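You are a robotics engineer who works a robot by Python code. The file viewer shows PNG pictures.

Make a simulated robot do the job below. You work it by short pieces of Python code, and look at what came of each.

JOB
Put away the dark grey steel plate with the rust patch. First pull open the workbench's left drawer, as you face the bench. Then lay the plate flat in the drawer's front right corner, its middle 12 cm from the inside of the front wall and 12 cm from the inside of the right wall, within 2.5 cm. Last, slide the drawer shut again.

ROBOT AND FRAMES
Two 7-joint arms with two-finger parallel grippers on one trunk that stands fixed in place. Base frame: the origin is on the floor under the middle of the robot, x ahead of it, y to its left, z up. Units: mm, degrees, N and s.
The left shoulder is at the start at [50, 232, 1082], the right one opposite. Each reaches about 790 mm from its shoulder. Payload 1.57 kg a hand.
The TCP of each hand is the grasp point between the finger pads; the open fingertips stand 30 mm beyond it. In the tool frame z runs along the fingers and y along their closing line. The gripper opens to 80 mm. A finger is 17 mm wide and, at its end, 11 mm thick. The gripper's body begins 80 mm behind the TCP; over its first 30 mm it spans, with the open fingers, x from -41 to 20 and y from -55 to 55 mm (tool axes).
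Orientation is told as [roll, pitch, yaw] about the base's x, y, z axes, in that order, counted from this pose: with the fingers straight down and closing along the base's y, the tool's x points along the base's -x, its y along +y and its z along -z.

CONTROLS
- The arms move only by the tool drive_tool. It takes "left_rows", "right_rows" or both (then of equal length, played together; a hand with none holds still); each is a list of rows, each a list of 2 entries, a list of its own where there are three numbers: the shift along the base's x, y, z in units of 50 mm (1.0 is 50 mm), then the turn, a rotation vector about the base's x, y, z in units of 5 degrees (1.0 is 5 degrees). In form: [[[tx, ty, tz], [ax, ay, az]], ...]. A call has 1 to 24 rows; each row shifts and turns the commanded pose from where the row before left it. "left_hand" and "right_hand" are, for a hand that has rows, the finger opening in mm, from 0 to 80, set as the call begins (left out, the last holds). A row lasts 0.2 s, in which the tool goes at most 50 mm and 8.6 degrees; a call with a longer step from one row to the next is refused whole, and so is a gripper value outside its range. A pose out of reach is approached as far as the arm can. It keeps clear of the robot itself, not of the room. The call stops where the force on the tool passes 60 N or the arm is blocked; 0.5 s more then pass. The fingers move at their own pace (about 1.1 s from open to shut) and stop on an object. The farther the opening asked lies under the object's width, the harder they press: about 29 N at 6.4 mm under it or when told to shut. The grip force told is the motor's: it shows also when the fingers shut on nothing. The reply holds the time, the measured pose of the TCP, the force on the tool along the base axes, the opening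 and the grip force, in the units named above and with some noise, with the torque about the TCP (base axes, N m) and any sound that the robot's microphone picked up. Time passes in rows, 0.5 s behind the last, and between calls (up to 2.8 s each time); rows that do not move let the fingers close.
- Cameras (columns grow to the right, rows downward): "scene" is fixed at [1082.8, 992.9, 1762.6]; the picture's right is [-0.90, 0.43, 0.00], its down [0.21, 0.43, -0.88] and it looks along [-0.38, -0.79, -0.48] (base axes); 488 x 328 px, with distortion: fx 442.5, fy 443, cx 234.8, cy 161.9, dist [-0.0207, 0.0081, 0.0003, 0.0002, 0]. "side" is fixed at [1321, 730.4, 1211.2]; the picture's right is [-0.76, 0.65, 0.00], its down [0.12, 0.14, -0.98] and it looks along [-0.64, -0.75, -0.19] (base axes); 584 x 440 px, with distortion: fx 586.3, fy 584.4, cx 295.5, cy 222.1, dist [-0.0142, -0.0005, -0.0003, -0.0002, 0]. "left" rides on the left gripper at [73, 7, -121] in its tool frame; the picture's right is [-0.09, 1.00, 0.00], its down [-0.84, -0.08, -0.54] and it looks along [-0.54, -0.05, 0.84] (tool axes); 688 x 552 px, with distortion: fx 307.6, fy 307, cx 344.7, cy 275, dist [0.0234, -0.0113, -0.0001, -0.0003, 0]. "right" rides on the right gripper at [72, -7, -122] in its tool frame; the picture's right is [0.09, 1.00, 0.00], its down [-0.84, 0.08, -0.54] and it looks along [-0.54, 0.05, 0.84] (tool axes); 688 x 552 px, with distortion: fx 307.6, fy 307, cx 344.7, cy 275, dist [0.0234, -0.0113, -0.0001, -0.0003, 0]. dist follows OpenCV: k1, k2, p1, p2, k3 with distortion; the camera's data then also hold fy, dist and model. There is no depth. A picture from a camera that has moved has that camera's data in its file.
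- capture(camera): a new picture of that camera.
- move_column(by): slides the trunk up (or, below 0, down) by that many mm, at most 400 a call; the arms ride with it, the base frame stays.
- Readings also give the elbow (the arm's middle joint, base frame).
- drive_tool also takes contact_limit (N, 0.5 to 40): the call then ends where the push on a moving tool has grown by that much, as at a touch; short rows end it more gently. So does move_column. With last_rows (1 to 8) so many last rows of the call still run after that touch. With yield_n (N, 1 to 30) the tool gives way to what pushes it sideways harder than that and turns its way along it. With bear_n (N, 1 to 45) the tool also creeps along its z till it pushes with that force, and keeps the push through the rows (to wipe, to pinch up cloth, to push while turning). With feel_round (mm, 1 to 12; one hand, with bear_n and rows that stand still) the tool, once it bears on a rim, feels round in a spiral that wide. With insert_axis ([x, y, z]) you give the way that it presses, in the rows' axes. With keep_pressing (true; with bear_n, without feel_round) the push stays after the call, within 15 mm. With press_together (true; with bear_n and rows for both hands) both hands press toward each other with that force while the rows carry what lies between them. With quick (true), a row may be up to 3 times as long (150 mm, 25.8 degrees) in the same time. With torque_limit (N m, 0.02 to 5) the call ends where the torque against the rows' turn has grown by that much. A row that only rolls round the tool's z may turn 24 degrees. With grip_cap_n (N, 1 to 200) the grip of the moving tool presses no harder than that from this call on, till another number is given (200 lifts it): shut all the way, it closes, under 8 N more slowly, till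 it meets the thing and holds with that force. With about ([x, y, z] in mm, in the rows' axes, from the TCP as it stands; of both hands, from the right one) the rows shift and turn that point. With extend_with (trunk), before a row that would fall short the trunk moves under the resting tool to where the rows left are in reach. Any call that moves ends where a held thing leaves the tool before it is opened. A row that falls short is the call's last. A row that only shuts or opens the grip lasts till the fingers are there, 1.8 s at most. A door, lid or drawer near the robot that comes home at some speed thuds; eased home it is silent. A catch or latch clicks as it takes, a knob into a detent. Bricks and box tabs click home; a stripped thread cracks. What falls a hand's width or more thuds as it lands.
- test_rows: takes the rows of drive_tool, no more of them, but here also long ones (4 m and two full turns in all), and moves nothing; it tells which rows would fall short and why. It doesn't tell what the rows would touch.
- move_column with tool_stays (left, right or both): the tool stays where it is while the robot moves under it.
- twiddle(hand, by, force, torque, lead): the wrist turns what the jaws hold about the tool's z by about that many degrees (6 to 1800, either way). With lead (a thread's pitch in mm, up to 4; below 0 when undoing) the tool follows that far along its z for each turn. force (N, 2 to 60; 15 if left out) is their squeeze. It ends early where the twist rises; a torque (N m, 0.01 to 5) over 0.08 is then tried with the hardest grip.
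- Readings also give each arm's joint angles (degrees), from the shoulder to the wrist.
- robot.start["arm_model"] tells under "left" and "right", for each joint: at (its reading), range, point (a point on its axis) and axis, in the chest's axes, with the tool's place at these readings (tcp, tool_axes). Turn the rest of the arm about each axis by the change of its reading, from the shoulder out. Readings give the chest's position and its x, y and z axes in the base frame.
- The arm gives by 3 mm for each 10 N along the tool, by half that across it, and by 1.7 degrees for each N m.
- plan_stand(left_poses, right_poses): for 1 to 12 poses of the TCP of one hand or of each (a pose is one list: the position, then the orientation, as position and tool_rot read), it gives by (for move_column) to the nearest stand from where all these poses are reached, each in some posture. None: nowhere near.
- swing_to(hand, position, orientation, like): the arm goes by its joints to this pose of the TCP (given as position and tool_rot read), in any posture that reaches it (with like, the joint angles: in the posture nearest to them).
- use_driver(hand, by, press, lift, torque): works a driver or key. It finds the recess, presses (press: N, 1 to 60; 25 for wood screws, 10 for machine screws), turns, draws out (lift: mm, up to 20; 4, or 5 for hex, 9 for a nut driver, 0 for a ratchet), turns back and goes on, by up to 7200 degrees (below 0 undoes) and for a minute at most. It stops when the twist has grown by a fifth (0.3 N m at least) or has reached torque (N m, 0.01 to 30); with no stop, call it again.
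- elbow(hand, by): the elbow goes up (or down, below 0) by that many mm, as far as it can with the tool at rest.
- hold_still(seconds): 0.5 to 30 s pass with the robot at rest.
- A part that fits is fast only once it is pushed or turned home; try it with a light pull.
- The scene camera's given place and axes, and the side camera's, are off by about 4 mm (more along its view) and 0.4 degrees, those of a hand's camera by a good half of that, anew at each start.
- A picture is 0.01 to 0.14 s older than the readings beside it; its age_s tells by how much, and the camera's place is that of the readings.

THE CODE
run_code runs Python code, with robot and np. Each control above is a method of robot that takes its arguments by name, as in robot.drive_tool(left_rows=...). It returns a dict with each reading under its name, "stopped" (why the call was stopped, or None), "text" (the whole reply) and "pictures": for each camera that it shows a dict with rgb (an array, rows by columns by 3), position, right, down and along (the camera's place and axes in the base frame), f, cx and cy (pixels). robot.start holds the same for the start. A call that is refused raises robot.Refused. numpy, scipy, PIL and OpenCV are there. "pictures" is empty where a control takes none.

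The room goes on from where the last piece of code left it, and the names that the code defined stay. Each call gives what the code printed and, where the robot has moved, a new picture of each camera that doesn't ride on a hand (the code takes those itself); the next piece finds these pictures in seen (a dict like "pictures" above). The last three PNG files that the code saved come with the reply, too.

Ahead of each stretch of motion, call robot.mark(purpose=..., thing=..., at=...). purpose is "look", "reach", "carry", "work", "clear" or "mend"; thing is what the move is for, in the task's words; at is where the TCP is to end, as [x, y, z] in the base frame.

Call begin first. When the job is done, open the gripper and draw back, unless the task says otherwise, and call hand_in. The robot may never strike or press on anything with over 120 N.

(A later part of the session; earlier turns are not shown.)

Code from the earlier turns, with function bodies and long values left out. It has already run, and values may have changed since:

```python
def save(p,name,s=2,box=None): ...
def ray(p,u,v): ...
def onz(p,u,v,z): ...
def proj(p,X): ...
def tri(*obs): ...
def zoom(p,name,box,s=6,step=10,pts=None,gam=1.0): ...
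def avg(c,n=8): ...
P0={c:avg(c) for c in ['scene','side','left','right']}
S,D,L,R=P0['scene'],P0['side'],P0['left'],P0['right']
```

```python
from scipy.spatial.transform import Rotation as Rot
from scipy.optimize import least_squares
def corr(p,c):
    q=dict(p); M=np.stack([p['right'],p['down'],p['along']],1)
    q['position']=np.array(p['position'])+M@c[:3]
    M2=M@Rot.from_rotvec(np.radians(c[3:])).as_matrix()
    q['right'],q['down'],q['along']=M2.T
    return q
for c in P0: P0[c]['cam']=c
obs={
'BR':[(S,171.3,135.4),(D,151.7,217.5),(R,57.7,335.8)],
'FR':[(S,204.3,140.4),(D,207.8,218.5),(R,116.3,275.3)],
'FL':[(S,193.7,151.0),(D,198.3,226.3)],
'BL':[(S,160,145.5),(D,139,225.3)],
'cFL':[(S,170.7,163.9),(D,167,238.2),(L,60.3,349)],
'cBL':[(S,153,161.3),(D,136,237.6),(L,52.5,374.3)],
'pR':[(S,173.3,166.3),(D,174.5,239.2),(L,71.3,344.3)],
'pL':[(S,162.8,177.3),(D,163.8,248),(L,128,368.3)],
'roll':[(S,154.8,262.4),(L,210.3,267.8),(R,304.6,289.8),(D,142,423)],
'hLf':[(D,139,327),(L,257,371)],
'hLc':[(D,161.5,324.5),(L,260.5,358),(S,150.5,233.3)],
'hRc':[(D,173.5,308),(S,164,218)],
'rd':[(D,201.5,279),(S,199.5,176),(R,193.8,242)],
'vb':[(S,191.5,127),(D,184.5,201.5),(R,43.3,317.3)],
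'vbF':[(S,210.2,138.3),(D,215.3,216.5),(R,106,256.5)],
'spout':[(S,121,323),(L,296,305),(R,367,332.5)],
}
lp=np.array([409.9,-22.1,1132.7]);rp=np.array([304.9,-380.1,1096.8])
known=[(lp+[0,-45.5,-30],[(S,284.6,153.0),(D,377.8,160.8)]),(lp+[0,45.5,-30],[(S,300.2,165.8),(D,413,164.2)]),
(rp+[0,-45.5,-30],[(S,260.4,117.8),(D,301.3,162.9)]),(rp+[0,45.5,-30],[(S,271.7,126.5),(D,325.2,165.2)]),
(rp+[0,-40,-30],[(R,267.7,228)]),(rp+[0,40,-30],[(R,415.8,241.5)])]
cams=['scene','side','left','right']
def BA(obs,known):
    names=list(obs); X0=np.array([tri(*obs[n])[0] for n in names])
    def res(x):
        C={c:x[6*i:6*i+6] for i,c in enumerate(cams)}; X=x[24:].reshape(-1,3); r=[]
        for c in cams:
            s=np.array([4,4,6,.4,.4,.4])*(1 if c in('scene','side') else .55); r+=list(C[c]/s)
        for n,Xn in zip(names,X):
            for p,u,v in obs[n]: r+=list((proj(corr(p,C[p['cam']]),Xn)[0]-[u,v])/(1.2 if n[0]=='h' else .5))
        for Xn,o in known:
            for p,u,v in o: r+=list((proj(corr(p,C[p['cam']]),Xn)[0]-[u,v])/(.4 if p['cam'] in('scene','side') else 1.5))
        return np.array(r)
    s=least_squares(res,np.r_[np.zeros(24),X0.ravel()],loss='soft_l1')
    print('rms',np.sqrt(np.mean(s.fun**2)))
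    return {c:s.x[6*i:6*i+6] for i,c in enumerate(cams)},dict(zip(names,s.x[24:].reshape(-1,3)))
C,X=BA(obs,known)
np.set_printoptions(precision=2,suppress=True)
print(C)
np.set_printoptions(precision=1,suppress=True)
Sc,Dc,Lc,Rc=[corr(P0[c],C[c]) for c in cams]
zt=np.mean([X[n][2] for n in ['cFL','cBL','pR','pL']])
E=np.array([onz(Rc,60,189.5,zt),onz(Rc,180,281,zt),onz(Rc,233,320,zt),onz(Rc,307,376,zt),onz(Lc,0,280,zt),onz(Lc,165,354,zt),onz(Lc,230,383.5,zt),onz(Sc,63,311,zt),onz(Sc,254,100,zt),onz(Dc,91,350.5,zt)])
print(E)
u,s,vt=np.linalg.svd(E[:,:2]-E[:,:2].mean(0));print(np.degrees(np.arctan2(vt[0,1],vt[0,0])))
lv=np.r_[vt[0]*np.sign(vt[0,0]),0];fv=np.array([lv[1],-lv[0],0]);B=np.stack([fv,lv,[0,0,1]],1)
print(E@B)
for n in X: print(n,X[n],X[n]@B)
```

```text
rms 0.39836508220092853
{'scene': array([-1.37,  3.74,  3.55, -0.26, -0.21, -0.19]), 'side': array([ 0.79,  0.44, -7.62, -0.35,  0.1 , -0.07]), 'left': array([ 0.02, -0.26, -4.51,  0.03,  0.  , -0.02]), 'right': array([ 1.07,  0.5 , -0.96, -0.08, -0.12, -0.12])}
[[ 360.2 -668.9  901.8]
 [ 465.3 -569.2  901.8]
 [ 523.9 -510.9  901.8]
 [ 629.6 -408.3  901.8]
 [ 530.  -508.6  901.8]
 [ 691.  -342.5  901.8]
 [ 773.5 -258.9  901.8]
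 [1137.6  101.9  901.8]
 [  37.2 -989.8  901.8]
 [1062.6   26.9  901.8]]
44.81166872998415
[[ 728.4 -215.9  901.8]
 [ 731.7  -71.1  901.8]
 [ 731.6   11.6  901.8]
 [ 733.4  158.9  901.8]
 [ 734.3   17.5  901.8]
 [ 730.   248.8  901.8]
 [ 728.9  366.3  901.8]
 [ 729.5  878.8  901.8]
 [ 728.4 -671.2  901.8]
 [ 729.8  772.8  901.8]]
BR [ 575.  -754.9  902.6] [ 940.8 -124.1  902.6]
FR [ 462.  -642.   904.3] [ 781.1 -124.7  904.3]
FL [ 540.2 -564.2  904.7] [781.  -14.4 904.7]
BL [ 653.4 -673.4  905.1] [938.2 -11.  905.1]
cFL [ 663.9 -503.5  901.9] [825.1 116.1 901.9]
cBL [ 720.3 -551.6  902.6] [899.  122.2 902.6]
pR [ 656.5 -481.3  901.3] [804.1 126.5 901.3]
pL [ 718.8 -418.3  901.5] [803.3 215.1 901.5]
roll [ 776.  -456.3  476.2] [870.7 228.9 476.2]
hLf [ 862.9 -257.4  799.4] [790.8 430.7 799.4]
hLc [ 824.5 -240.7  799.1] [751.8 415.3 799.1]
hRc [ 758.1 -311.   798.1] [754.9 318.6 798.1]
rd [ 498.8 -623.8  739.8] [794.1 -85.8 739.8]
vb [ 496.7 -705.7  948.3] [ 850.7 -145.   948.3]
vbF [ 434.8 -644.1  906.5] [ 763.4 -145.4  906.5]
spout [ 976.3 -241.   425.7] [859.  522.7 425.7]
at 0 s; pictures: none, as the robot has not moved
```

```python
s2=np.sqrt(.5);fv=np.array([s2,-s2,0]);lv=np.array([s2,s2,0]);zv=np.array([0,0,1.]);B=np.stack([fv,lv,zv],1)
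W=lambda f,l,z:B@np.array([f,l,z],float)
R0=np.diag([-1.,1,-1])
def rpy2R(r):return Rot.from_euler('xyz',r,degrees=True).as_matrix()@R0
def R2rpy(M):return Rot.from_matrix(M@R0.T).as_euler('xyz',degrees=True)
def ori(psi,th,side=1):
    # fingers head psi deg left of 'into the bench', th deg below level; jaws close in the upright plane; side=1 camera on right
    h=np.cos(np.radians(psi))*fv+np.sin(np.radians(psi))*lv
    z=np.cos(np.radians(th))*h-np.sin(np.radians(th))*zv
    x=side*np.cross(h,zv); return np.stack([x,np.cross(z,x),z],1)
AM=robot.start['arm_model']
def fk(q,h='right',cz=1082.1):
    m=AM[h];Rr=np.eye(3);t=np.zeros(3);pts=[]
    for i in range(7):
        p=np.array(m['point'][i]);a=np.array(m['axis'][i]);pts.append(Rr@p+t)
        Ri=Rot.from_rotvec(a/np.linalg.norm(a)*np.radians(q[i]-m['at'][i])).as_matrix()
        t=t+Rr@(p-Ri@p);Rr=Rr@Ri
    o=np.array([0,0,cz])
    return Rr@np.array(m['tcp'])+t+o,Rr@np.array(m['tool_axes']).T,np.array(pts)+o
def ik(p,M,q0,h='right',cz=1082.1,w=0.02):
    lo,hi=np.array(AM[h]['range']).T
    def r(q):
        a,b,_=fk(q,h,cz);return np.r_[a-p,300*Rot.from_matrix(b@M.T).as_rotvec(),w*(q-q0)]
    s=least_squares(r,np.clip(q0,lo+1,hi-1),bounds=(lo,hi));return s.x,np.linalg.norm(s.fun[:6])
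from scipy.spatial.transform import Slerp
def follow(poses,q,cz,n=5):
    p0,M0,_=fk(q,cz=cz)
    for nm,p,M in poses:
        sl=Slerp([0,1],Rot.from_matrix([M0,M]));em=0
        for t in np.linspace(0,1,n+1)[1:]:
            q,e=ik(p0+(p-p0)*t,sl(t).as_matrix(),q,cz=cz);em=max(e,em)
        pts=fk(q,cz=cz)[2];print(nm,q,round(em,1),'elb',pts[3]@B,'wr',pts[5]@B);p0,M0=p,M
    return q
q0=np.array(robot.start['right_joint angles'])
for side in(1,-1):
    print(side)
    follow([('pre',W(630,315,820),ori(22,8,side)),('handle',W(737,361,801),ori(22,8,side)),('open',W(400,361,801),ori(22,8,side)),('off',W(360,345,830),ori(22,8,side)),('up',W(450,250,950),ori(10,25,side)),
    ('drag',W(840,-69,935),ori(0,50,side)),('pinch',W(695,-69,925),ori(0,10,side)),('place',W(640,75,800),ori(0,55,side)),('place2',W(585,150,800),ori(-90,55,side))],q0,930)
ps=[list(W(737,361,801))+list(R2rpy(ori(22,8))),list(W(400,361,801))+list(R2rpy(ori(22,8))),list(W(840,-69,935))+list(R2rpy(ori(0,50))),list(W(695,-69,925))+list(R2rpy(ori(0,10))),list(W(640,75,800))+list(R2rpy(ori(0,55)))]
print(robot.plan_stand(right_poses=[[float(x) for x in p] for p in ps])['text'])
```

```text
1
pre [ -66.   147.    47.2  100.2 -162.1   69.9 -150.2] 53.3 elb [ 472.8  -64.8 1021.3] wr [449.5 182.7 880.7]
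handle [ -66.   147.    41.7   83.3 -162.5   48.9 -150. ] 103.4 elb [ 473.5  -65.7 1019.7] wr [538.  179.2 887.8]
open [ -66.   147.    60.   126.8 -157.2   87.3 -152. ] 157.1 elb [ 471.1  -63.4 1025.1] wr [311.9 143.3 908.8]
off [ -66.   147.    65.8  131.8 -154.3   93.4 -154.1] 158.8 elb [ 470.4  -63.  1027. ] wr [285.1 130.7 928.2]
up [ -66.   147.    87.9  119.4 -128.8  112.3 -165.7] 134.5 elb [ 467.8  -63.5 1034.2] wr [ 294.7  163.6 1040.8]
drag [ -24.3  147.   -22.2   88.1 -104.4   16.2 -172. ] 104.5 elb [ 399.9 -164.1 1143.7] wr [ 634.8  -79.4 1004.8]
pinch [  -1.3  134.8  -19.7  126.5 -158.    62.3 -141.1] 61.0 elb [ 367.  -263.1 1132.4] wr [488.2 -69.  961.5]
place [ -31.4  147.    10.7  106.2  -90.3   47.7 -172. ] 2.2 elb [ 414.2 -136.4 1132.3] wr [517.8  75.  970.5]
place2 [ -66.   147.    58.9   70.6  -75.   108.7 -106.4] 59.6 elb [ 471.3  -63.5 1024.8] wr [561.3 205.3 989.5]
-1
pre [ -66.   147.    47.2  100.2 -162.1   69.9   29.8] 53.2 elb [ 472.8  -64.8 1021.3] wr [449.6 182.7 880.7]
handle [ -66.   147.    41.7   83.3 -162.5   48.9   30. ] 103.4 elb [ 473.5  -65.7 1019.7] wr [538.  179.2 887.7]
open [ -66.   147.    60.   126.8 -157.2   87.3   28. ] 157.1 elb [ 471.1  -63.4 1025.1] wr [311.9 143.3 908.8]
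off [ -66.   147.    65.8  131.8 -154.3   93.4   25.9] 158.7 elb [ 470.4  -63.  1027. ] wr [285.1 130.7 928.2]
up [ -66.   147.    87.9  119.4 -128.8  112.3   14.3] 134.5 elb [ 467.8  -63.5 1034.2] wr [ 294.7  163.6 1040.8]
drag [ -66.   117.6   87.3   53.5 -114.7   78.1  -56.6] 0.0 elb [ 477.3 -206.7  991.9] wr [ 705.   -69.  1095.9]
pinch [ -66.    85.1   74.8  126.4 -164.    78.8  -10.6] 2.7 elb [ 405.9 -339.6  922.8] wr [488.5 -69.4 964.4]
place [ -66.   117.4   68.   105.7 -114.8   84.8   -1.6] 0.0 elb [ 478.6 -207.4  984.9] wr [519.5  75.  972. ]
place2 [-66.  147.   58.9  70.6 -75.  108.7  73.6] 59.6 elb [ 471.3  -63.5 1024.8] wr [561.3 205.3 989.5]
by: None
at 0 s; pictures: scene, side
```

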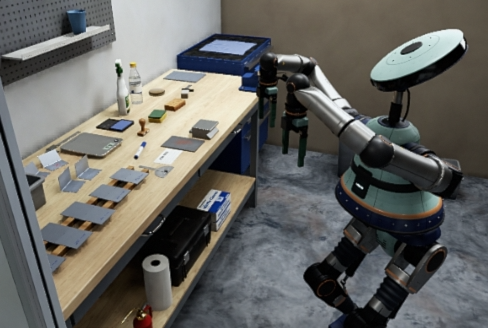

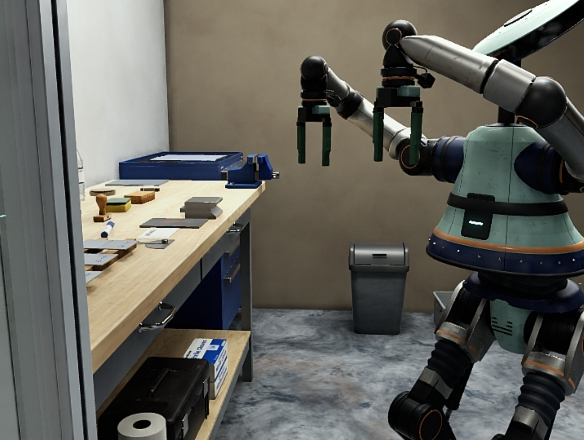

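```python
rng=np.random.default_rng(0)
lo,hi=np.array(AM['right']['range']).T
def sols(p,M,cz,n=14):
    out=[]
    for i in range(n):
        g=rng.uniform(lo,hi);g[0]=rng.uniform(0,110);g[1]=rng.uniform(0,70);g[3]=70
        q,e=ik(p,M,g,cz=cz,w=0.003)
        if e<2: out.append(q)
    return sorted(out,key=lambda q:q[2])
for nm,p,M in [('handle',W(737,361,801),ori(22,8)),('open',W(430,361,801),ori(22,8)),('drag',W(840,-69,935),ori(0,50)),('pinch',W(695,-69,925),ori(0,10)),('place',W(640,75,800),ori(0,55)),('place2',W(585,150,800),ori(-90,55))]:
    print(nm,p,robot.plan_stand(right_poses=[[float(x) for x in list(p)+list(R2rpy(M))]])['text'])
    for q in sols(p,M,950,10): print('  ',q,fk(q,cz=950)[2][3])
def rows_between(p0,M0,p1,M1,n):
    d=(np.array(p1)-p0)/n/50;a=np.degrees(Rot.from_matrix(M1@M0.T).as_rotvec())/n/5
    return [[d.tolist(),a.tolist()] for i in range(n)]
for side in (1,-1):
    print(robot.test_rows(right_rows=rows_between(rp,R0,W(630,315,950),ori(22,8,side),14)+rows_between(W(630,315,950),R0,W(737,361,931),R0,3)+rows_between(W(737,361,931),R0,W(400,361,931),R0,7))['text'])
```

```text
handle [ 776.4 -265.9  801. ] by: -200.0
   [  95.9    7.3 -147.    45.2   29.3  -46.2   35.8] [ 343.6 -258.9  963.7]
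   [  95.9    7.3 -147.    45.2 -150.6   46.2 -144.2] [ 343.6 -258.8  963.7]
   [  95.     8.7 -142.7   45.2   26.6  -47.    33.7] [ 343.2 -264.8  959.5]
   [ 58.2   6.4 -30.3  45.2 -40.2 -42.1 -20.7] [ 308.9 -254.9  810.1]
   [ 55.5  -0.6 -11.7  45.2 -52.  -36.5 -29.2] [ 303.9 -225.   799.6]
   [ 55.1  -4.6  -1.9  45.2 121.7  33.1 146.6] [ 302.1 -208.   798.4]
   [ 59.3 -18.4  35.1  45.2  95.6  18.9 135.7] [ 301.6 -149.9  819.5]
   [ 62.7 -22.   48.1  45.2  83.8  13.9 135.8] [ 303.6 -135.5  834. ]
   [ 95.  -19.1 142.8  45.2  74.5 -24.1  65.2] [ 332.6 -147.3  958.7]
   [ 95.9 -17.8 147.   45.2  71.7 -25.6  64. ] [ 333.9 -152.6  962.7]
open [559.3 -48.8 801. ] by: -100.0
   [ 116.2  -18.2 -144.2   92.2 -126.9   87.1 -124.3] [ 304.9 -129.  1057.3]
   [ 115.9  -17.8 -143.8   92.2   52.6  -87.5   55.4] [ 306.  -130.8 1056.3]
   [ 100.7   -3.  -125.4   92.2   30.7 -102.    39.2] [ 340.3 -200.5  993.2]
   [ 50.6   3.8 -69.1  92.2 145.4 100.1 165.9] [ 282.6 -233.   768.4]
   [ 20.2 -21.5 -32.7  92.2 108.2  67.2 141.9] [ 158.9 -114.3  702.3]
   [ 19.1 -23.  -31.3  92.2 -73.3 -65.5 -38.6] [ 153.6 -107.5  703.3]
   [ 19.1 -23.  -31.3  92.2 -73.3 -65.5 -38.6] [ 153.6 -107.5  703.3]
   [ 19.1 -23.  -31.3  92.2 -73.3 -65.5 -38.6] [ 153.6 -107.5  703.3]
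   [ 19.1 -23.  -31.3  92.2 106.7  65.5 141.3] [ 153.6 -107.5  703.3]
drag [ 545.2 -642.8  935. ] by: 0.0
   [115.7  64.  -99.8  56.4  68.4 -74.7 -53.7] [ 183.6 -488.2 1010.6]
   [ 107.1   64.2  -84.9   56.4 -118.3   78.2  124.6] [ 189.2 -488.5  994.6]
   [ 93.8  62.4 -61.1  56.4  50.4 -83.5 -59. ] [ 201.1 -484.8  969.7]
   [ 93.2  62.2 -60.   56.4  49.9 -83.8 -59.3] [ 201.8 -484.5  968.6]
   [  75.4   47.6  -10.7   56.4 -164.    93.8  105.4] [ 249.7 -447.1  918.3]
   [ 74.7  40.8   2.7  56.4   2.6 -94.9 -81.5] [ 269.6 -425.3  910.7]
   [ 94.6  12.5  62.6  56.4 116.1  77.   69. ] [ 331.9 -313.4  981.8]
   [135.9  20.4 138.9  56.4  17.2  38.4  88.2] [ 249.7 -347.  1134.4]
pinch [ 442.6 -540.2  925. ] by: 0.0
   [ 81.9  95.1 -79.8 126.9  12.4 -77.3  -3.6] [  43.8 -527.1  954.4]
   [ 47.   97.  -47.3 126.9  13.4 -76.3   0.6] [  43.5 -526.1  974.6]
   [ 16.2  34.6  22.7 126.9  -5.8 -81.1 -64.2] [ 134.1 -405.8  726.7]
   [ 37.    0.1  38.4 126.9 164.   72.9  74.7] [ 239.7 -245.3  724.3]
   [-52.3  83.9  57.  126.9  11.3 -78.2  -8.2] [  45.1 -526.7  932.4]
   [131.8 -15.9 126.8 126.9  -0.6 -48.2 136.1] [ 272.2 -166.8 1132.9]
   [154.8   9.1 147.  126.9  12.8 -52.2  90.6] [ 188.4 -289.3 1204.3]
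place [ 505.6 -399.5  800. ] by: 0.0
   [ 136.    51.5 -147.   106.2   74.3  -66.4    6.8] [ 195.2 -456.  1076.1]
   [  55.3   55.2  -40.1  106.2   39.5 -106.4  -18.5] [ 205.7 -466.4  860.8]
   [  43.6   41.2  -18.7  106.2   22.2 -114.9  -33.5] [ 219.4 -421.2  799.5]
   [ -34.1  147.    10.4  106.2  -93.    46.1 -169.3] [ 205.9 -389.4 1145.1]
   [ 48.2 -13.8  28.4 106.2 135.4 102.6  87.2] [ 276.6 -171.3  770.9]
   [  50.   -16.8   31.6  106.2  -47.8 -100.   -95.3] [ 279.2 -156.9  780. ]
   [ 54.7 -23.   39.1 106.2 126.   93.9  79.7] [ 284.1 -128.7  803. ]
   [ 54.7 -23.   39.1 106.2 126.   93.9  79.7] [ 284.1 -128.7  803. ]
   [132.1 -23.  140.9 106.2  68.6  21.4  69.5] [ 265.  -128.7 1123.7]
place2 [ 519.7 -307.6  800. ] by: None
   [ 103.    16.7 -121.9   41.9  103.9 -113.    62.4] [ 332.  -300.3 1004.3]
   [ 101.2   17.6 -116.3   41.9   98.9 -115.    62.8] [ 332.3 -304.1  997.1]
   [ 101.2   17.6 -116.3   41.9   98.9 -115.    62.8] [ 332.3 -304.1  997.1]
   [ 101.2   17.6 -116.2   41.9  -81.1  115.  -117.2] [ 332.3 -304.1  997. ]
   [  82.2  -19.1   60.4   41.9   81.1  115.  -164.4] [ 332.7 -152.1  921.5]
   [  82.3  -19.1   60.4   41.9  -98.9 -115.    15.6] [ 332.7 -152.1  921.6]
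   [  98.4  -20.7  107.6   41.9   42.1  101.1 -156.6] [ 330.  -145.8  985.2]
right hand would fall short: row 12, 13, 14, 15, 16, 17, 18, 19, 20, 21, 22, 23, 24 (row 12: joint 1, 2 at its end (1 is at the shoulder); short by 30.0 mm and 7.0 degrees; another posture of the arm reaches the last pose; with extend_with the robot looks for a place from which the rows are in reach)
right hand would fall short: row 13, 14, 15, 16, 17, 18, 19, 20, 21, 22, 23, 24 (row 13: joint 1, 2, 5 at its end (1 is at the shoulder); short by 15.0 mm and 4.0 degrees; another posture of the arm reaches the last pose; with extend_with the robot looks for a place from which the rows are in reach)
at 0 s; pictures: scene, side
```

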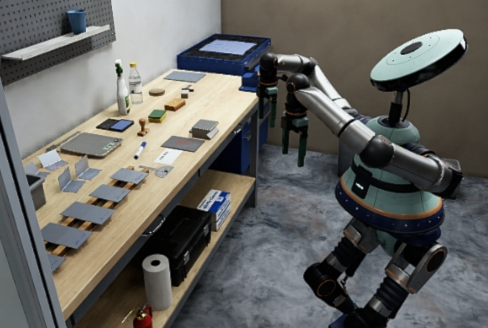

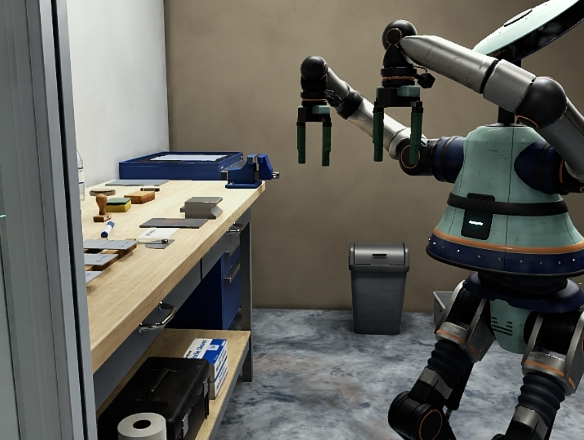

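```python
def ik3(p,M,q3,cz,g=None):
    g=np.array([80,20,q3,70,20,-70,0.]) if g is None else np.array(g,float)
    def r(q):
        a,b,_=fk(q,'right',cz);return np.r_[a-p,300*Rot.from_matrix(b@M.T).as_rotvec(),q[2]-q3]
    s=least_squares(r,g);return s.x,np.linalg.norm(s.fun)
for nm,p,M,cz in [('sw',W(570,235,1010),ori(30,10),1082),('handle',W(743,360,799),ori(30,0),930),('open',W(410,360,799),ori(30,0),930),('off',W(360,330,799),ori(30,0),930),('up',W(400,200,950),ori(20,20),930),('drag',W(840,-69,935),ori(0,50),930),('dragend',W(730,-69,935),ori(0,50),930),('prepinch',W(620,-69,925),ori(0,10),930),('pinch',W(695,-69,925),ori(0,10),930),('place',W(590,75,800),ori(0,55),930),('vert',W(560,75,785),ori(0,90),930)]:
    print(nm)
    for q3 in(-60,-90,-120):
        q,e=ik3(p,M,q3,cz);print('  ',q,round(e,1),fk(q,cz=cz)[2][3])
qs,_=ik3(W(570,235,1010),ori(30,10),-85,1082)
for t in np.linspace(0,1,11):
    p,M,pts=fk(q0+(qs-q0)*t);print(round(t,1),p@B,M[:,2]@B,pts[5]@B)
print(robot.test_rows(left_rows=rows_between(lp,R0,np.array([380,240,1120]),R0,8))['text'])
```

```text
sw
   [ 58.1  45.1 -60.  119.9  -4.5 -84.7 -17.1] 0.0 [ 242.1 -428.6  974.3]
   [ 83.6  49.8 -90.  119.9   3.9 -84.8   1.3] 0.0 [ 253.9 -444.3 1059.3]
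   [ 109.2   45.1 -120.   119.8   11.9  -82.3   19.6] 0.0 [ 261.  -428.6 1144.8]
handle
   [ 64.2  19.6 -60.   49.3 -33.1 -38.6   2. ] 0.0 [ 309.3 -314.6  815.7]
   [ 76.   22.6 -90.   49.3 -19.7 -43.9  18.1] 0.0 [ 321.3 -326.7  862.5]
   [  87.9   19.6 -120.    49.3   -5.6  -46.5   34.4] 0.0 [ 332.6 -314.6  909.5]
open
   [ 37.4   2.6 -60.   99.1 -51.6 -85.  -23.3] 0.0 [ 236.9 -228.3  701.6]
   [  65.8   10.4  -90.    99.1  -24.1 -103.8    0.5] 0.0 [ 317.5 -265.4  809.8]
   [  94.3    2.6 -120.    99.1   10.2 -107.6   31.7] 0.0 [ 344.9 -228.3  941.9]
off
   [ 27.2  -1.7 -60.  106.7 -61.9 -86.5 -29.8] 0.0 [ 193.  -206.2  673.1]
   [  60.9    7.6  -90.   106.7  -30.7 -112.9   -4.8] 0.0 [ 307.2 -251.4  786.6]
   [  94.6   -1.7 -120.   106.8   13.8 -118.4   34.8] 0.0 [ 343.7 -206.2  943.5]
up
   [  80.    15.6  -60.   130.9    9.  -143.1  -18.3] 0.0 [ 335.6 -294.8  889.9]
   [ 115.2   24.8  -90.   130.9   53.9 -123.7   23.2] 0.0 [ 299.5 -337.3 1047.3]
   [ 150.3   15.6 -120.   130.9   74.3  -91.9   39.2] 0.0 [ 201.3 -294.7 1175.5]
drag
   [ 96.6  60.3 -60.   53.5  48.7 -85.6 -61.4] 0.0 [ 208.7 -479.3  958.5]
   [112.5  62.4 -90.   53.5  64.  -78.8 -56.8] 0.0 [ 192.5 -483.7  989.1]
   [ 128.5   60.3 -120.    53.5   79.2  -71.1  -54.2] 0.0 [ 182.2 -479.3 1022.2]
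dragend
   [ 92.3  76.6 -60.   91.5  57.2 -98.1 -42. ] 0.0 [ 134.6 -514.5  943.4]
   [117.3  78.1 -90.   91.5  62.9 -93.1 -39. ] 0.0 [ 121.4 -516.1  966.8]
   [ 142.2   76.6 -120.    91.5   68.4  -87.8  -36.7] 0.0 [ 110.  -514.5  991.1]
prepinch
   [ 67.   99.4 -60.  142.5  18.  -89.5  -1.6] 0.0 [  25.5 -525.5  951.2]
   [ 99.2  98.  -90.  142.5  16.4 -91.   -6.5] 0.0 [  29.  -526.5  926.6]
   [ 131.5   99.4 -120.   142.5   14.8  -92.4  -11.4] 0.0 [  33.5 -525.5  902.1]
pinch
   [ 65.6  95.5 -60.  126.5  16.2 -77.6  -5.6] 0.0 [  44.2 -526.9  943.6]
   [ 97.3  94.7 -90.  126.5  15.4 -78.4  -8.5] 0.0 [  45.8 -527.2  929.4]
   [ 129.    95.5 -120.   126.5   14.6  -79.2  -11.4] 0.0 [  47.8 -526.9  915.3]
place
   [  72.2   61.5  -60.   116.    51.9 -107.5   -3.9] 0.0 [ 201.4 -482.6  891.9]
   [ 97.2  64.6 -90.  116.   60.5 -97.5   2.9] 0.0 [ 193.4 -489.4  948. ]
   [ 122.1   61.5 -120.   116.    67.9  -86.7    8.2] 0.0 [ 187.3 -482.6 1004.3]
vert
   [  77.1   59.2  -60.    95.5   84.9 -109.3  -11.2] 0.0 [ 213.8 -476.1  902.6]
   [ 99.3  62.1 -90.   95.5  95.1 -97.7 -11.3] 0.0 [ 203.3 -483.1  955. ]
   [ 121.5   59.2 -120.    95.5  105.3  -86.3  -13.3] 0.0 [ 196.6 -476.1 1008. ]
0.0 [ 484.2  -53.2 1096.5] [-0.  0. -1.] [ 484.2  -53.2 1306.5]
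0.1 [ 488.2    1.8 1079.1] [-0.1  0.4 -0.9] [ 508.4  -79.  1271.9]
0.2 [ 495.4   57.1 1086.8] [-0.1  0.7 -0.7] [ 526.2  -91.2 1232.3]
0.3 [ 510.3  103.4 1110.2] [-0.1  0.9 -0.4] [ 537.   -88.4 1191.6]
0.4 [ 533.5  137.7 1135.3] [-0.   1.  -0.1] [ 540.   -71.4 1153.4]
0.5 [ 561.3  163.7 1149.2] [0.1 1.  0.1] [ 534.6  -42.6 1120.6]
0.6 [ 586.8  186.7 1144.9] [0.3 0.9 0.2] [ 520.2   -6.1 1095. ]
0.7 [ 602.2  209.7 1121.9] [0.5 0.8 0.2] [ 496.9   33.8 1076.5]
0.8 [ 603.   230.  1085.7] [0.7 0.8 0.1] [ 466.    72.3 1063.8]
0.9 [ 590.3  240.7 1045. ] [ 0.8  0.6 -0. ] [ 429.6  105.8 1054.7]
1.0 [ 570.   235.  1010.1] [ 0.9  0.5 -0.2] [ 390.9  131.6 1046.6]
every row is in reach
at 0 s; pictures: scene, side
```

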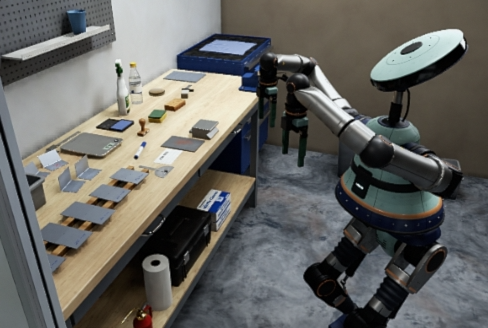

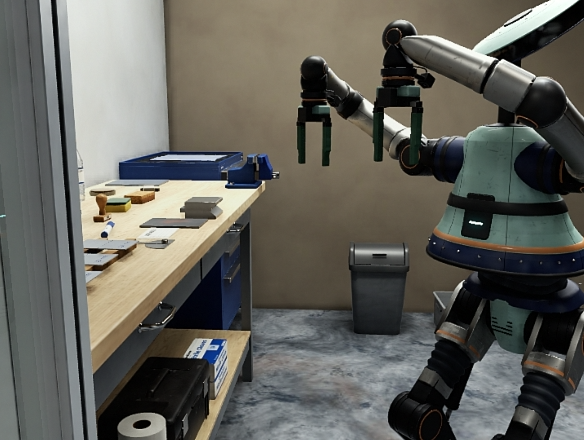

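```python
def show(r,h='right'):
    global last
    last=r
    p=np.array(r[h+'_position']);M=rpy2R(r[h+'_tool_rot'])
    print('stopped',r['stopped'],'t',r['time_s'],'| flz',p@B,'z-axis',np.round(M[:,2]@B,3).tolist(),'| F',np.array(r[h+'_force'])@B,'M',np.round(np.array(r[h+'_moment'])@B,2).tolist(),'| w',r[h+'_gripper_width'],r[h+'_grip_force'],'| q',r[h+'_joint angles'],'elb',np.array(r[h+'_elbow'])@B,'chest',r['chest position'][2])
    for k in r:
        if k not in robot.start: print('  ',k,r[k])
fl=lambda a:[float(x) for x in a]
robot.mark(purpose='clear',thing='left hand, out of the way to the left drawer',at=[380,240,1125])
r=robot.drive_tool(left_rows=rows_between(lp,R0,np.array([380,240,1125]),R0,7));show(r,'left')
pt=W(585,262,1000);Mt=ori(30,8)
qs,_=ik3(pt,Mt,-85,1082)
robot.mark(purpose='reach',thing="left drawer's handle",at=fl(W(743,360,799)))
r=robot.swing_to(hand='right',position=fl(pt),orientation=fl(R2rpy(Mt)),like=fl(qs));show(r)
```

```text
stopped None t 1.9 | flz [ 100.   437.1 1123.8] z-axis [0.002, -0.0, -1.0] | F [ 0.1 -0.6 -0.3] M [-0.03, -0.01, 0.03] | w 80.1 0.1 | q [136.8, 47.8, -102.6, 96.6, -56.0, 108.4, -129.0] elb [-165.5  449.8 1234.1] chest 1081.8
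   left joints allow a turn about the tool's z of [40.0, -320.0]
stopped None t 6.7 | flz [ 585.6  262.5 1000. ] z-axis [0.859, 0.492, -0.143] | F [0.  0.6 0.8] M [-0.03, -0.0, 0.01] | w 80.0 0.0 | q [74.2, 45.0, -81.3, 112.0, -2.8, -81.5, -3.1] elb [ 489.6 -114.1 1028. ] chest 1082.1
at 7 s; pictures: scene, side
```

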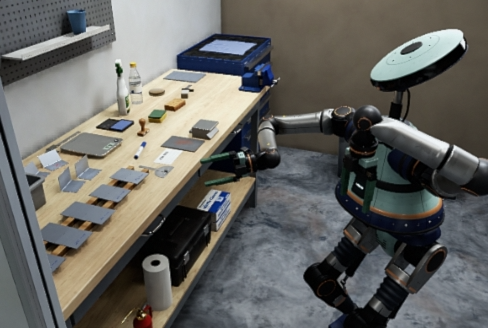

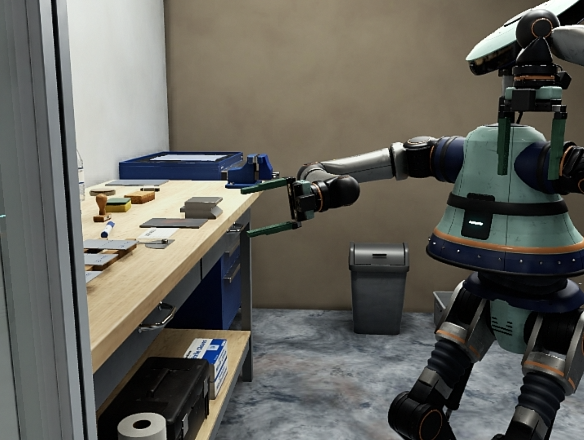

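```python
def pic(c,n=4):
    p=avg(c,n);p['cam']=c;return p
cc=lambda p:corr(p,C[p['cam']])
R1=pic('right')
r=robot.move_column(by=-160);show(r)
R2=pic('right')
zoom(R1,'a.png',(0,0,688,552),1.6,step=50);zoom(R2,'b.png',(0,0,688,552),1.6,step=50)
```

```text
stopped None t 9.3 | flz [584.7 261.4 839.8] z-axis [0.859, 0.492, -0.141] | F [-0.1 -0.6 -0.9] M [-0.01, -0.01, 0.0] | w 80.0 0.1 | q [74.3, 45.1, -81.5, 112.1, -2.9, -81.5, -2.9] elb [ 490.5 -115.2  865.6] chest 922.5
at 9 s; pictures: scene, side, a.png, b.png
```

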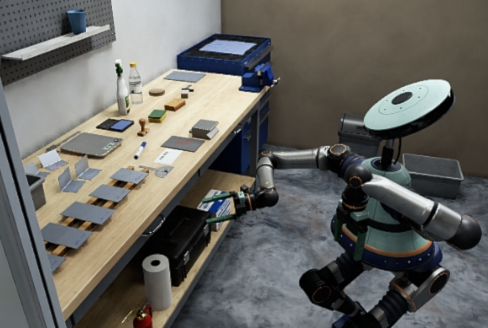

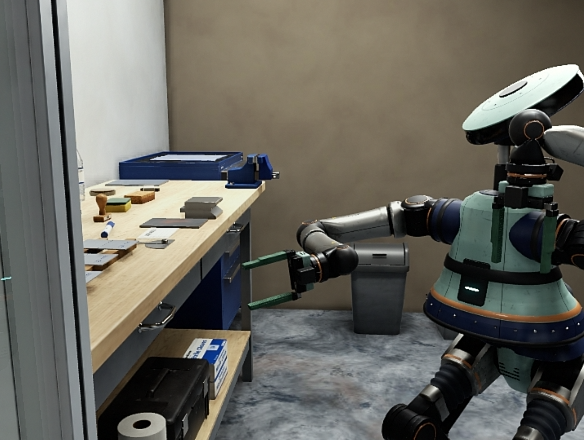

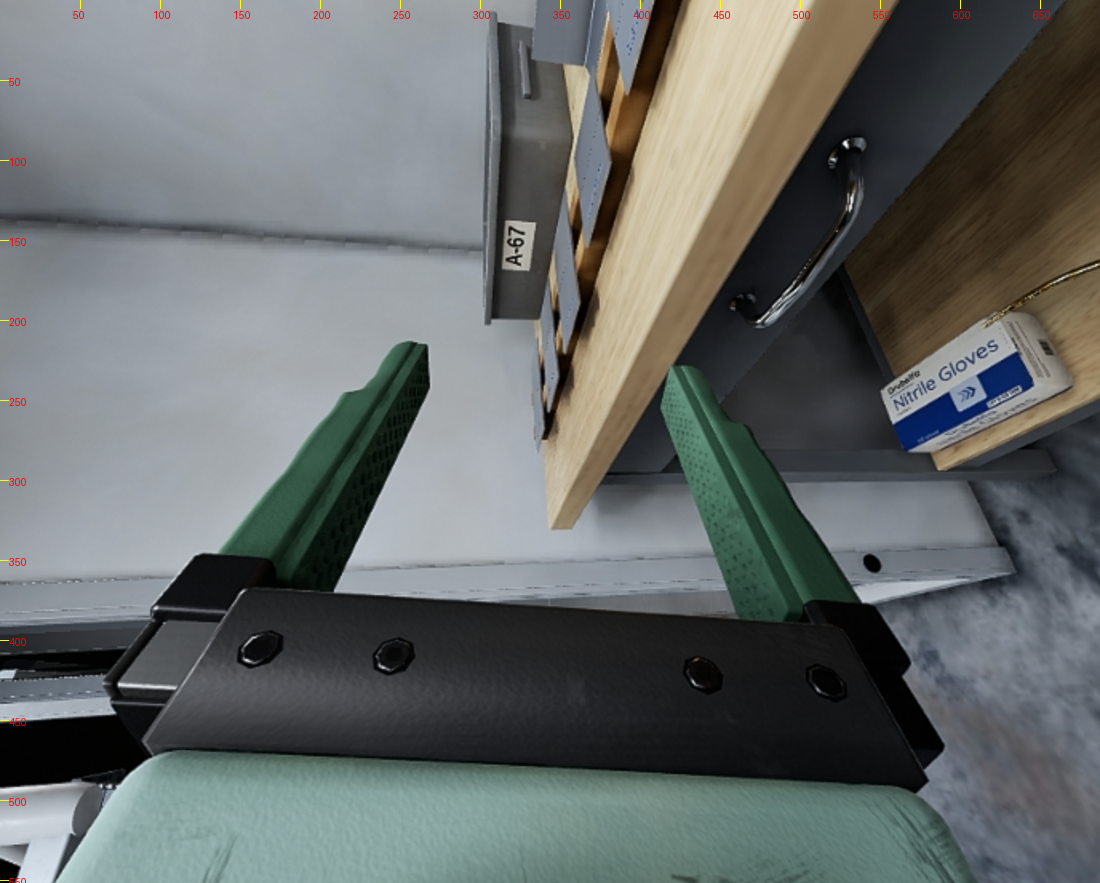

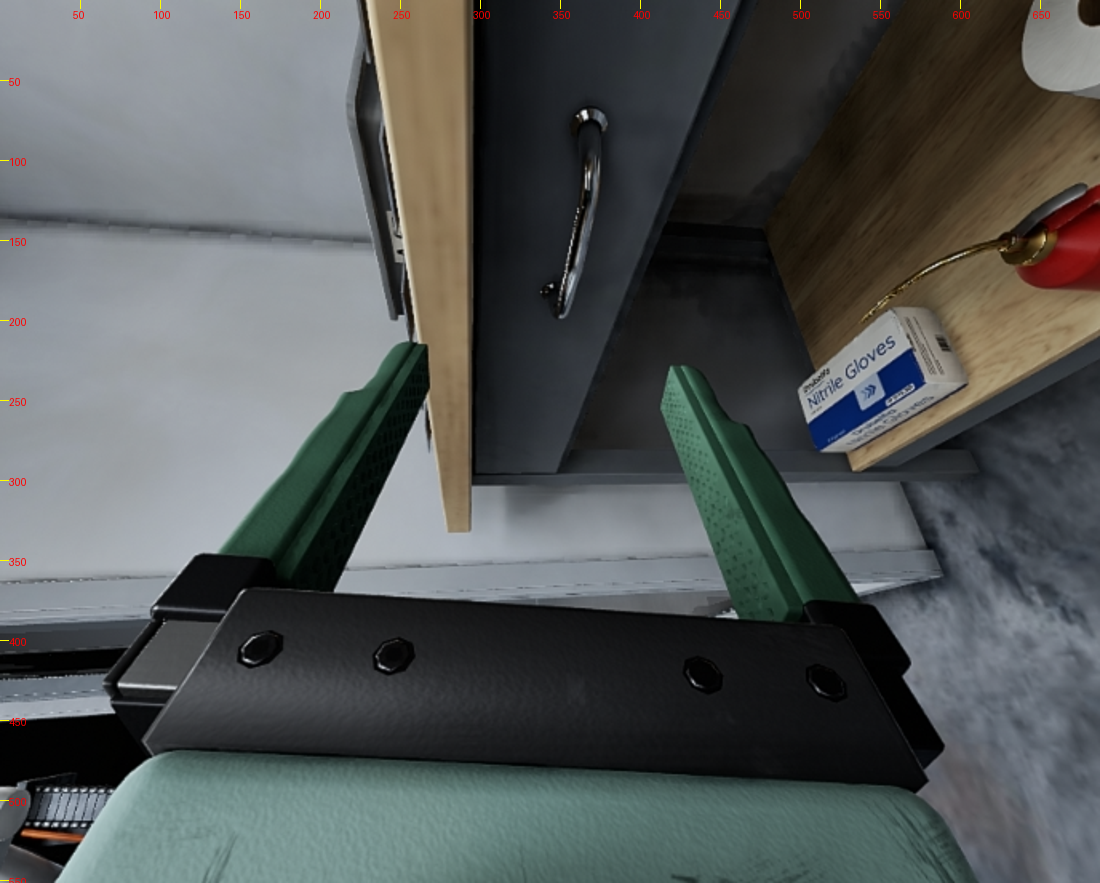

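```python
a,b=cc(R1),cc(R2)
def onf(p,u,v,f):
    o,d=ray(p,u,v);return (o+d*(f-o@fv)/(d@fv))
def onl(p,u,v,l):
    o,d=ray(p,u,v);return (o+d*(l-o@lv)/(d@lv))
k=lambda x,y:(x/1.6-.5,y/1.6-.5)
for n,o in [('Rfoot',[(a,*k(847,153)),(b,*k(589,123)),(Dc,159.5,305)]),('Lfoot',[(a,*k(742,303)),(b,*k(553,292)),(Dc,139,327)]),('Lcorner',[(a,*k(762,322)),(b,*k(563,312))]),('mid',[(a,*k(820,258)),(b,*k(581,239))]),('frontLL',[(a,*k(663,470)),(b,*k(558,472))]),('topL',[(a,*k(550,529)),(b,*k(447,531))]),('botL',[(a,*k(571,529)),(b,*k(470,531))])]:
    x,e=tri(*o);print(n,x@B,e)
for xy in [(852,180),(852,200),(843,225),(820,258),(795,291),(775,313),(762,322)]: print(onz(a,*k(*xy),800)@B)
for xy in [(593,170),(588,205),(581,239),(573,275),(565,305)]: print(onf(b,*k(*xy),750)@B)
print('under',onf(b,*k(473,100),730)@B,'top',onf(b,*k(385,100),730)@B,'front low',onf(b,*k(700,130),791)@B)
zoom(R1,'a.png',(430,60,570,230),6,pts=proj(a,[W(750,l,800) for l in range(320,420,10)]),gam=.7)
zoom(R2,'b.png',(280,50,420,220),6,pts=proj(b,[W(750,l,800) for l in range(320,420,10)]),gam=.7)
```

```text
Rfoot [792.9 297.4 798.1] [1.2, 0.5, 1.0]
Lfoot [792.9 426.3 798.5] [0.7, 0.3, 0.6]
Lcorner [765.4 417.3 794.1] [0.1, 0.1]
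mid [758.2 345.1 796. ] [0.4, 0.4]
frontLL [796.4 788.5 735.5] [1.8, 1.8]
topL [742.7 895.3 896.3] [0.4, 0.4]
botL [742.9 899.1 861.3] [0.4, 0.4]
[774.1 301.7 800. ]
[763.5 306.9 800. ]
[756.2 318.4 800. ]
[753.7 341.7 800. ]
[752.4 369.8 800. ]
[754.1 394.2 800. ]
[759.1 410.  800. ]
[750.  294.8 800.8]
[750.  314.9 799. ]
[750.  337.5 798.3]
[750.  365.6 797.7]
[750.  393.1 798.1]
under [730.  257.2 861.1] top [730.  261.2 895.4] front low [791.  293.  735.1]
at 9 s; pictures: a.png, b.png
```

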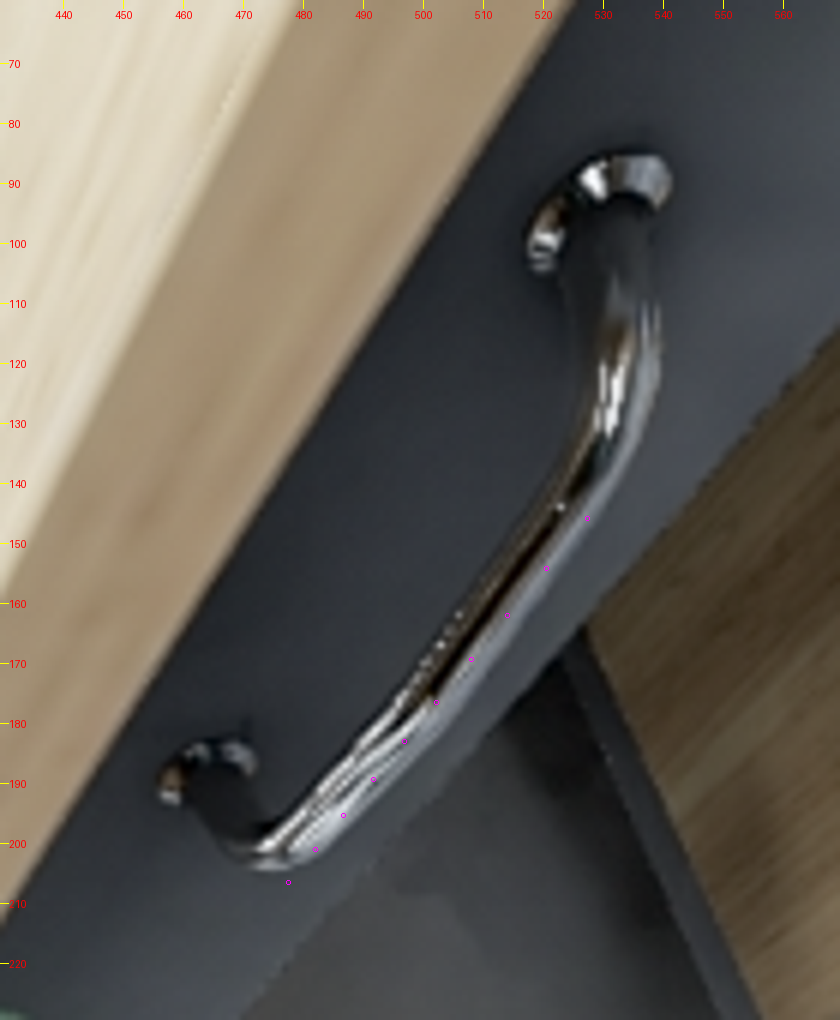

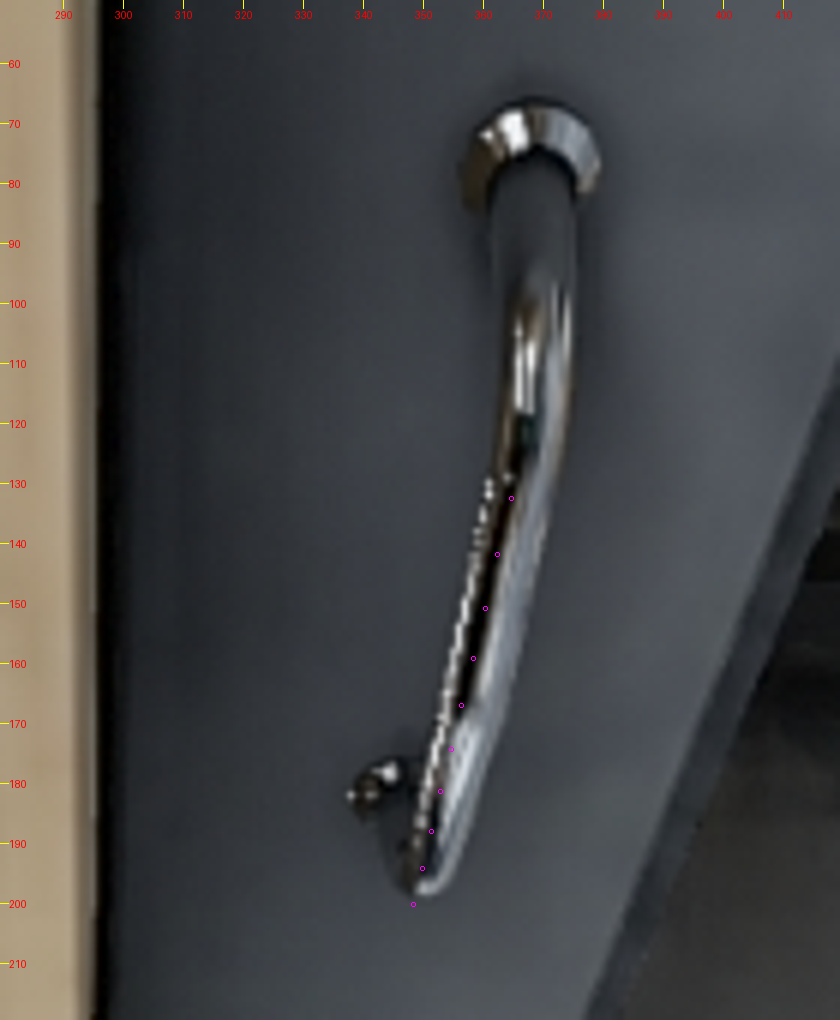

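```python
from scipy.interpolate import PchipInterpolator
def cur(r=None):
    r=r or last
    return np.array(r['right_position']),rpy2R(r['right_tool_rot'])
def path(wps,step=35,ang=6.5,n=None,start=None,ease=True):
    p0,M0=start or cur()
    ps=[p0]+[np.array(w[0],float) for w in wps];Ms=[M0]+[w[1] for w in wps]
    s=[0]
    for i in range(1,len(ps)):
        s.append(s[-1]+max(np.linalg.norm(ps[i]-ps[i-1])/step,np.degrees(Rot.from_matrix(Ms[i]@Ms[i-1].T).magnitude())/ang,1e-3))
    n=n or min(24,int(np.ceil(s[-1]))+1)
    w=np.ones(n)
    if ease and n>=3: w[0]=w[-1]=.5
    t=np.r_[0,np.cumsum(w)]/w.sum()*s[-1];t[-1]=s[-1]
    P=PchipInterpolator(s,np.array(ps)@B)(t)@B.T;Q=Slerp(s,Rot.from_matrix(Ms))(t)
    return [[fl((P[i+1]-P[i])/50),fl(np.degrees((Q[i+1]*Q[i].inv()).as_rotvec())/5)] for i in range(n)]
Z=[[0,0,0],[0,0,0]]
Mh=ori(30,0)
rows=path([(W(680,318,800),ori(30,1)),(W(752,360,797.5),Mh)],step=28)
print(robot.test_rows(right_rows=rows+rows_between(W(752,360,797.5),Mh,W(412,360,797.5),Mh,12))['text'])
r=robot.drive_tool(right_rows=rows,right_hand=44);show(r)
R3=pic('right');zoom(R3,'a.png',(150,50,550,420),2.5,step=50,gam=.7)
zoom(pic('side'),'b.png',(100,250,300,380),5,step=20,gam=.7)
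```

```text
every row is in reach
stopped None t 11.5 | flz [753.8 359.7 798.9] z-axis [0.863, 0.506, -0.002] | F [ 0.4  0.2 -0.8] M [0.0, 0.01, 0.0] | w 44.0 0.2 | q [74.2, 22.1, -82.5, 46.8, -22.2, -40.1, 14.0] elb [454.5  -4.6 847.7] chest 921.4
   right joints allow a turn about the tool's z of [360.0, -220.0]
at 11 s; pictures: scene, side, a.png, b.png
```

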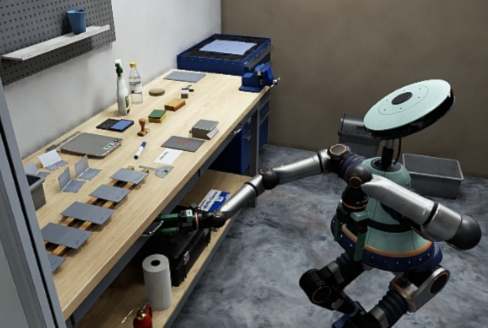

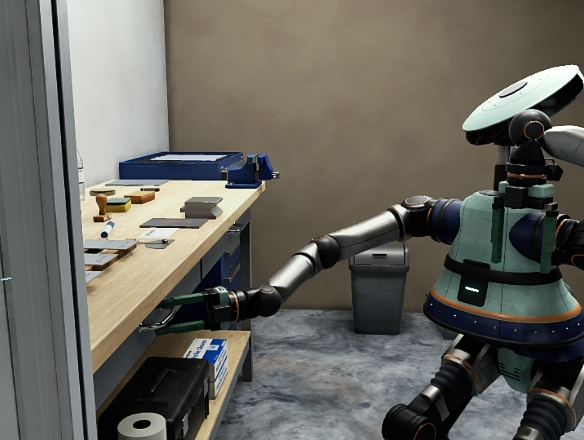

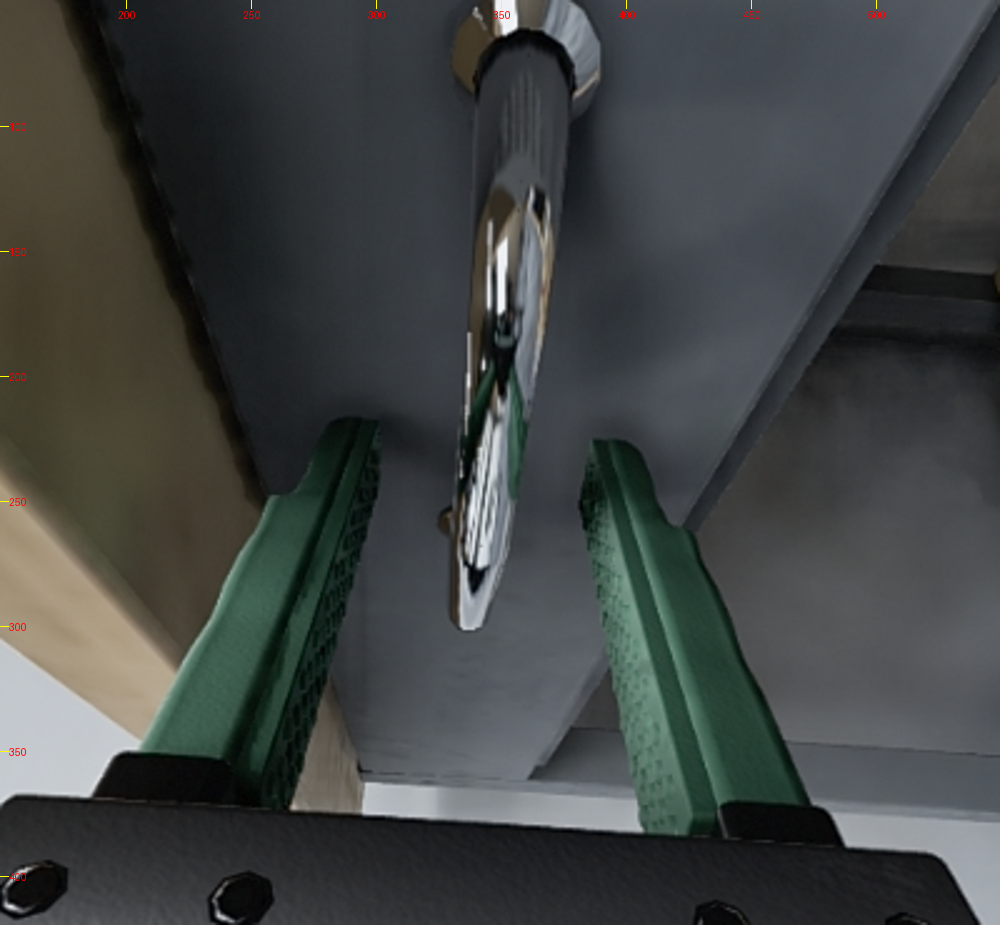

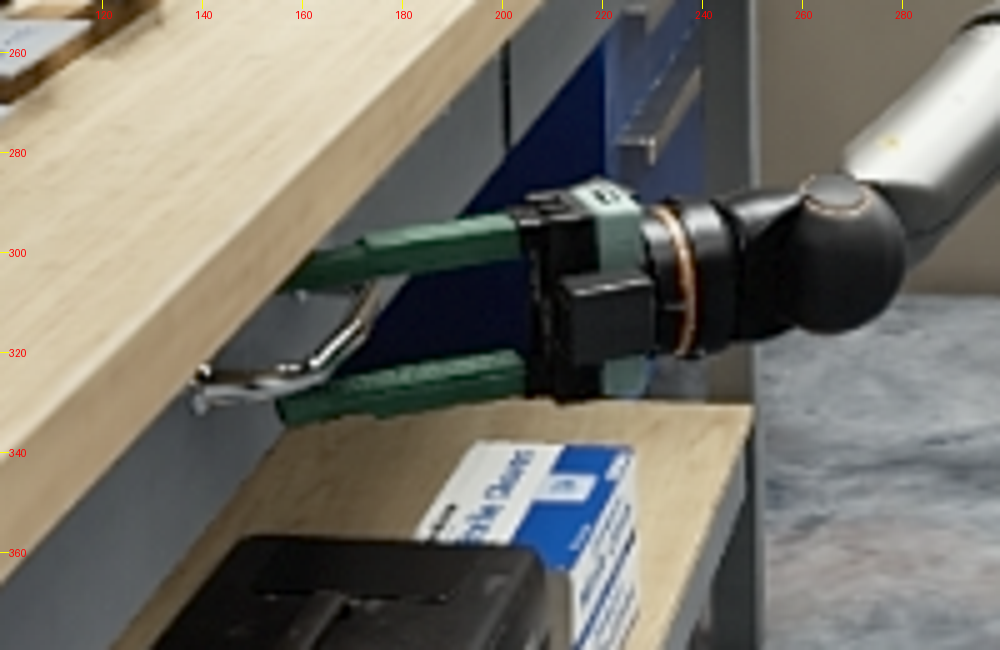

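```python
r=robot.drive_tool(right_rows=[Z],right_hand=0);show(r)
p_closed=cur()[0]
if 4<r['right_gripper_width']<16:
    robot.mark(purpose='work',thing="left drawer",at=fl(W(425,360,798)))
    st=[3,6,10,14]+[17]*10+[12,6]
    r=robot.drive_tool(right_rows=[[fl(-fv*s/50),[0,0,0]] for s in st],yield_n=8);show(r)
    print(r['text'])
R4=pic('right');zoom(R4,'a.png',(150,50,550,420),2,step=50,gam=.7)
S4=pic('scene');zoom(S4,'b.png',(50,110,330,328),4,step=20,gam=.7)
```

```text
stopped None t 12.4 | flz [754.  359.6 798.8] z-axis [0.863, 0.506, 0.005] | F [0.8 0.3 0.6] M [0.01, -0.05, -0.03] | w 11.1 29.1 | q [74.0, 21.9, -82.5, 46.5, -23.1, -40.2, 14.7] elb [456.7  -3.  847.7] chest 921.4
   left_mean force [0.14, -0.09, 0.25]
   right_mean force [0.11, -0.02, 0.18]
   right joints allow a turn about the tool's z of [360.0, -220.0]
stopped None t 16.0 | flz [532.5 359.8 798.9] z-axis [0.865, 0.502, -0.002] | F [ 2.9 -1.9  2.2] M [-0.13, 0.08, -0.1] | w 11.1 29.1 | q [65.7, 22.5, -81.8, 92.3, -22.5, -83.2, 0.7] elb [446.8 -14.9 808.4] chest 921.4
   right joints allow a turn about the tool's z of [200.0, -220.0]
time_s: 16.0
left_position: [379.9, 238.9, 965.6]
left_tool_rot: [0.0, 0.0, 0.0]
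left_force: [1.0, 0.2, 0.4]
left_moment: [0.0, -0.01, 0.0]
left_gripper_width: 80.1
left_grip_force: 0.1
left_joint angles: [136.7, 47.6, -102.5, 96.4, -56.1, 108.6, -129.0]
left_elbow: [198.5, 437.8, 1073.6]
right_position: [630.9, -122.1, 798.9]
right_tool_rot: [-89.9, -0.1, 75.1]
right_force: [0.7, -3.4, 2.2]
right_moment: [-0.03, 0.15, -0.1]
right_gripper_width: 11.1
right_grip_force: 29.1
right_joint angles: [65.7, 22.5, -81.8, 92.3, -22.5, -83.2, 0.7]
right_elbow: [305.4, -326.5, 808.4]
right joints allow a turn about the tool's z of: [200.0, -220.0]
trunk travel left (down, up): [-91.0, 352.0]
chest position: [-0.6, 0.7, 921.4]
chest axes: [[1.0, 0.0, 0.0001], [0.0, 1.0, 0.0002], [-0.0001, -0.0002, 1.0]]
at 16 s; pictures: scene, side, a.png, b.png
```

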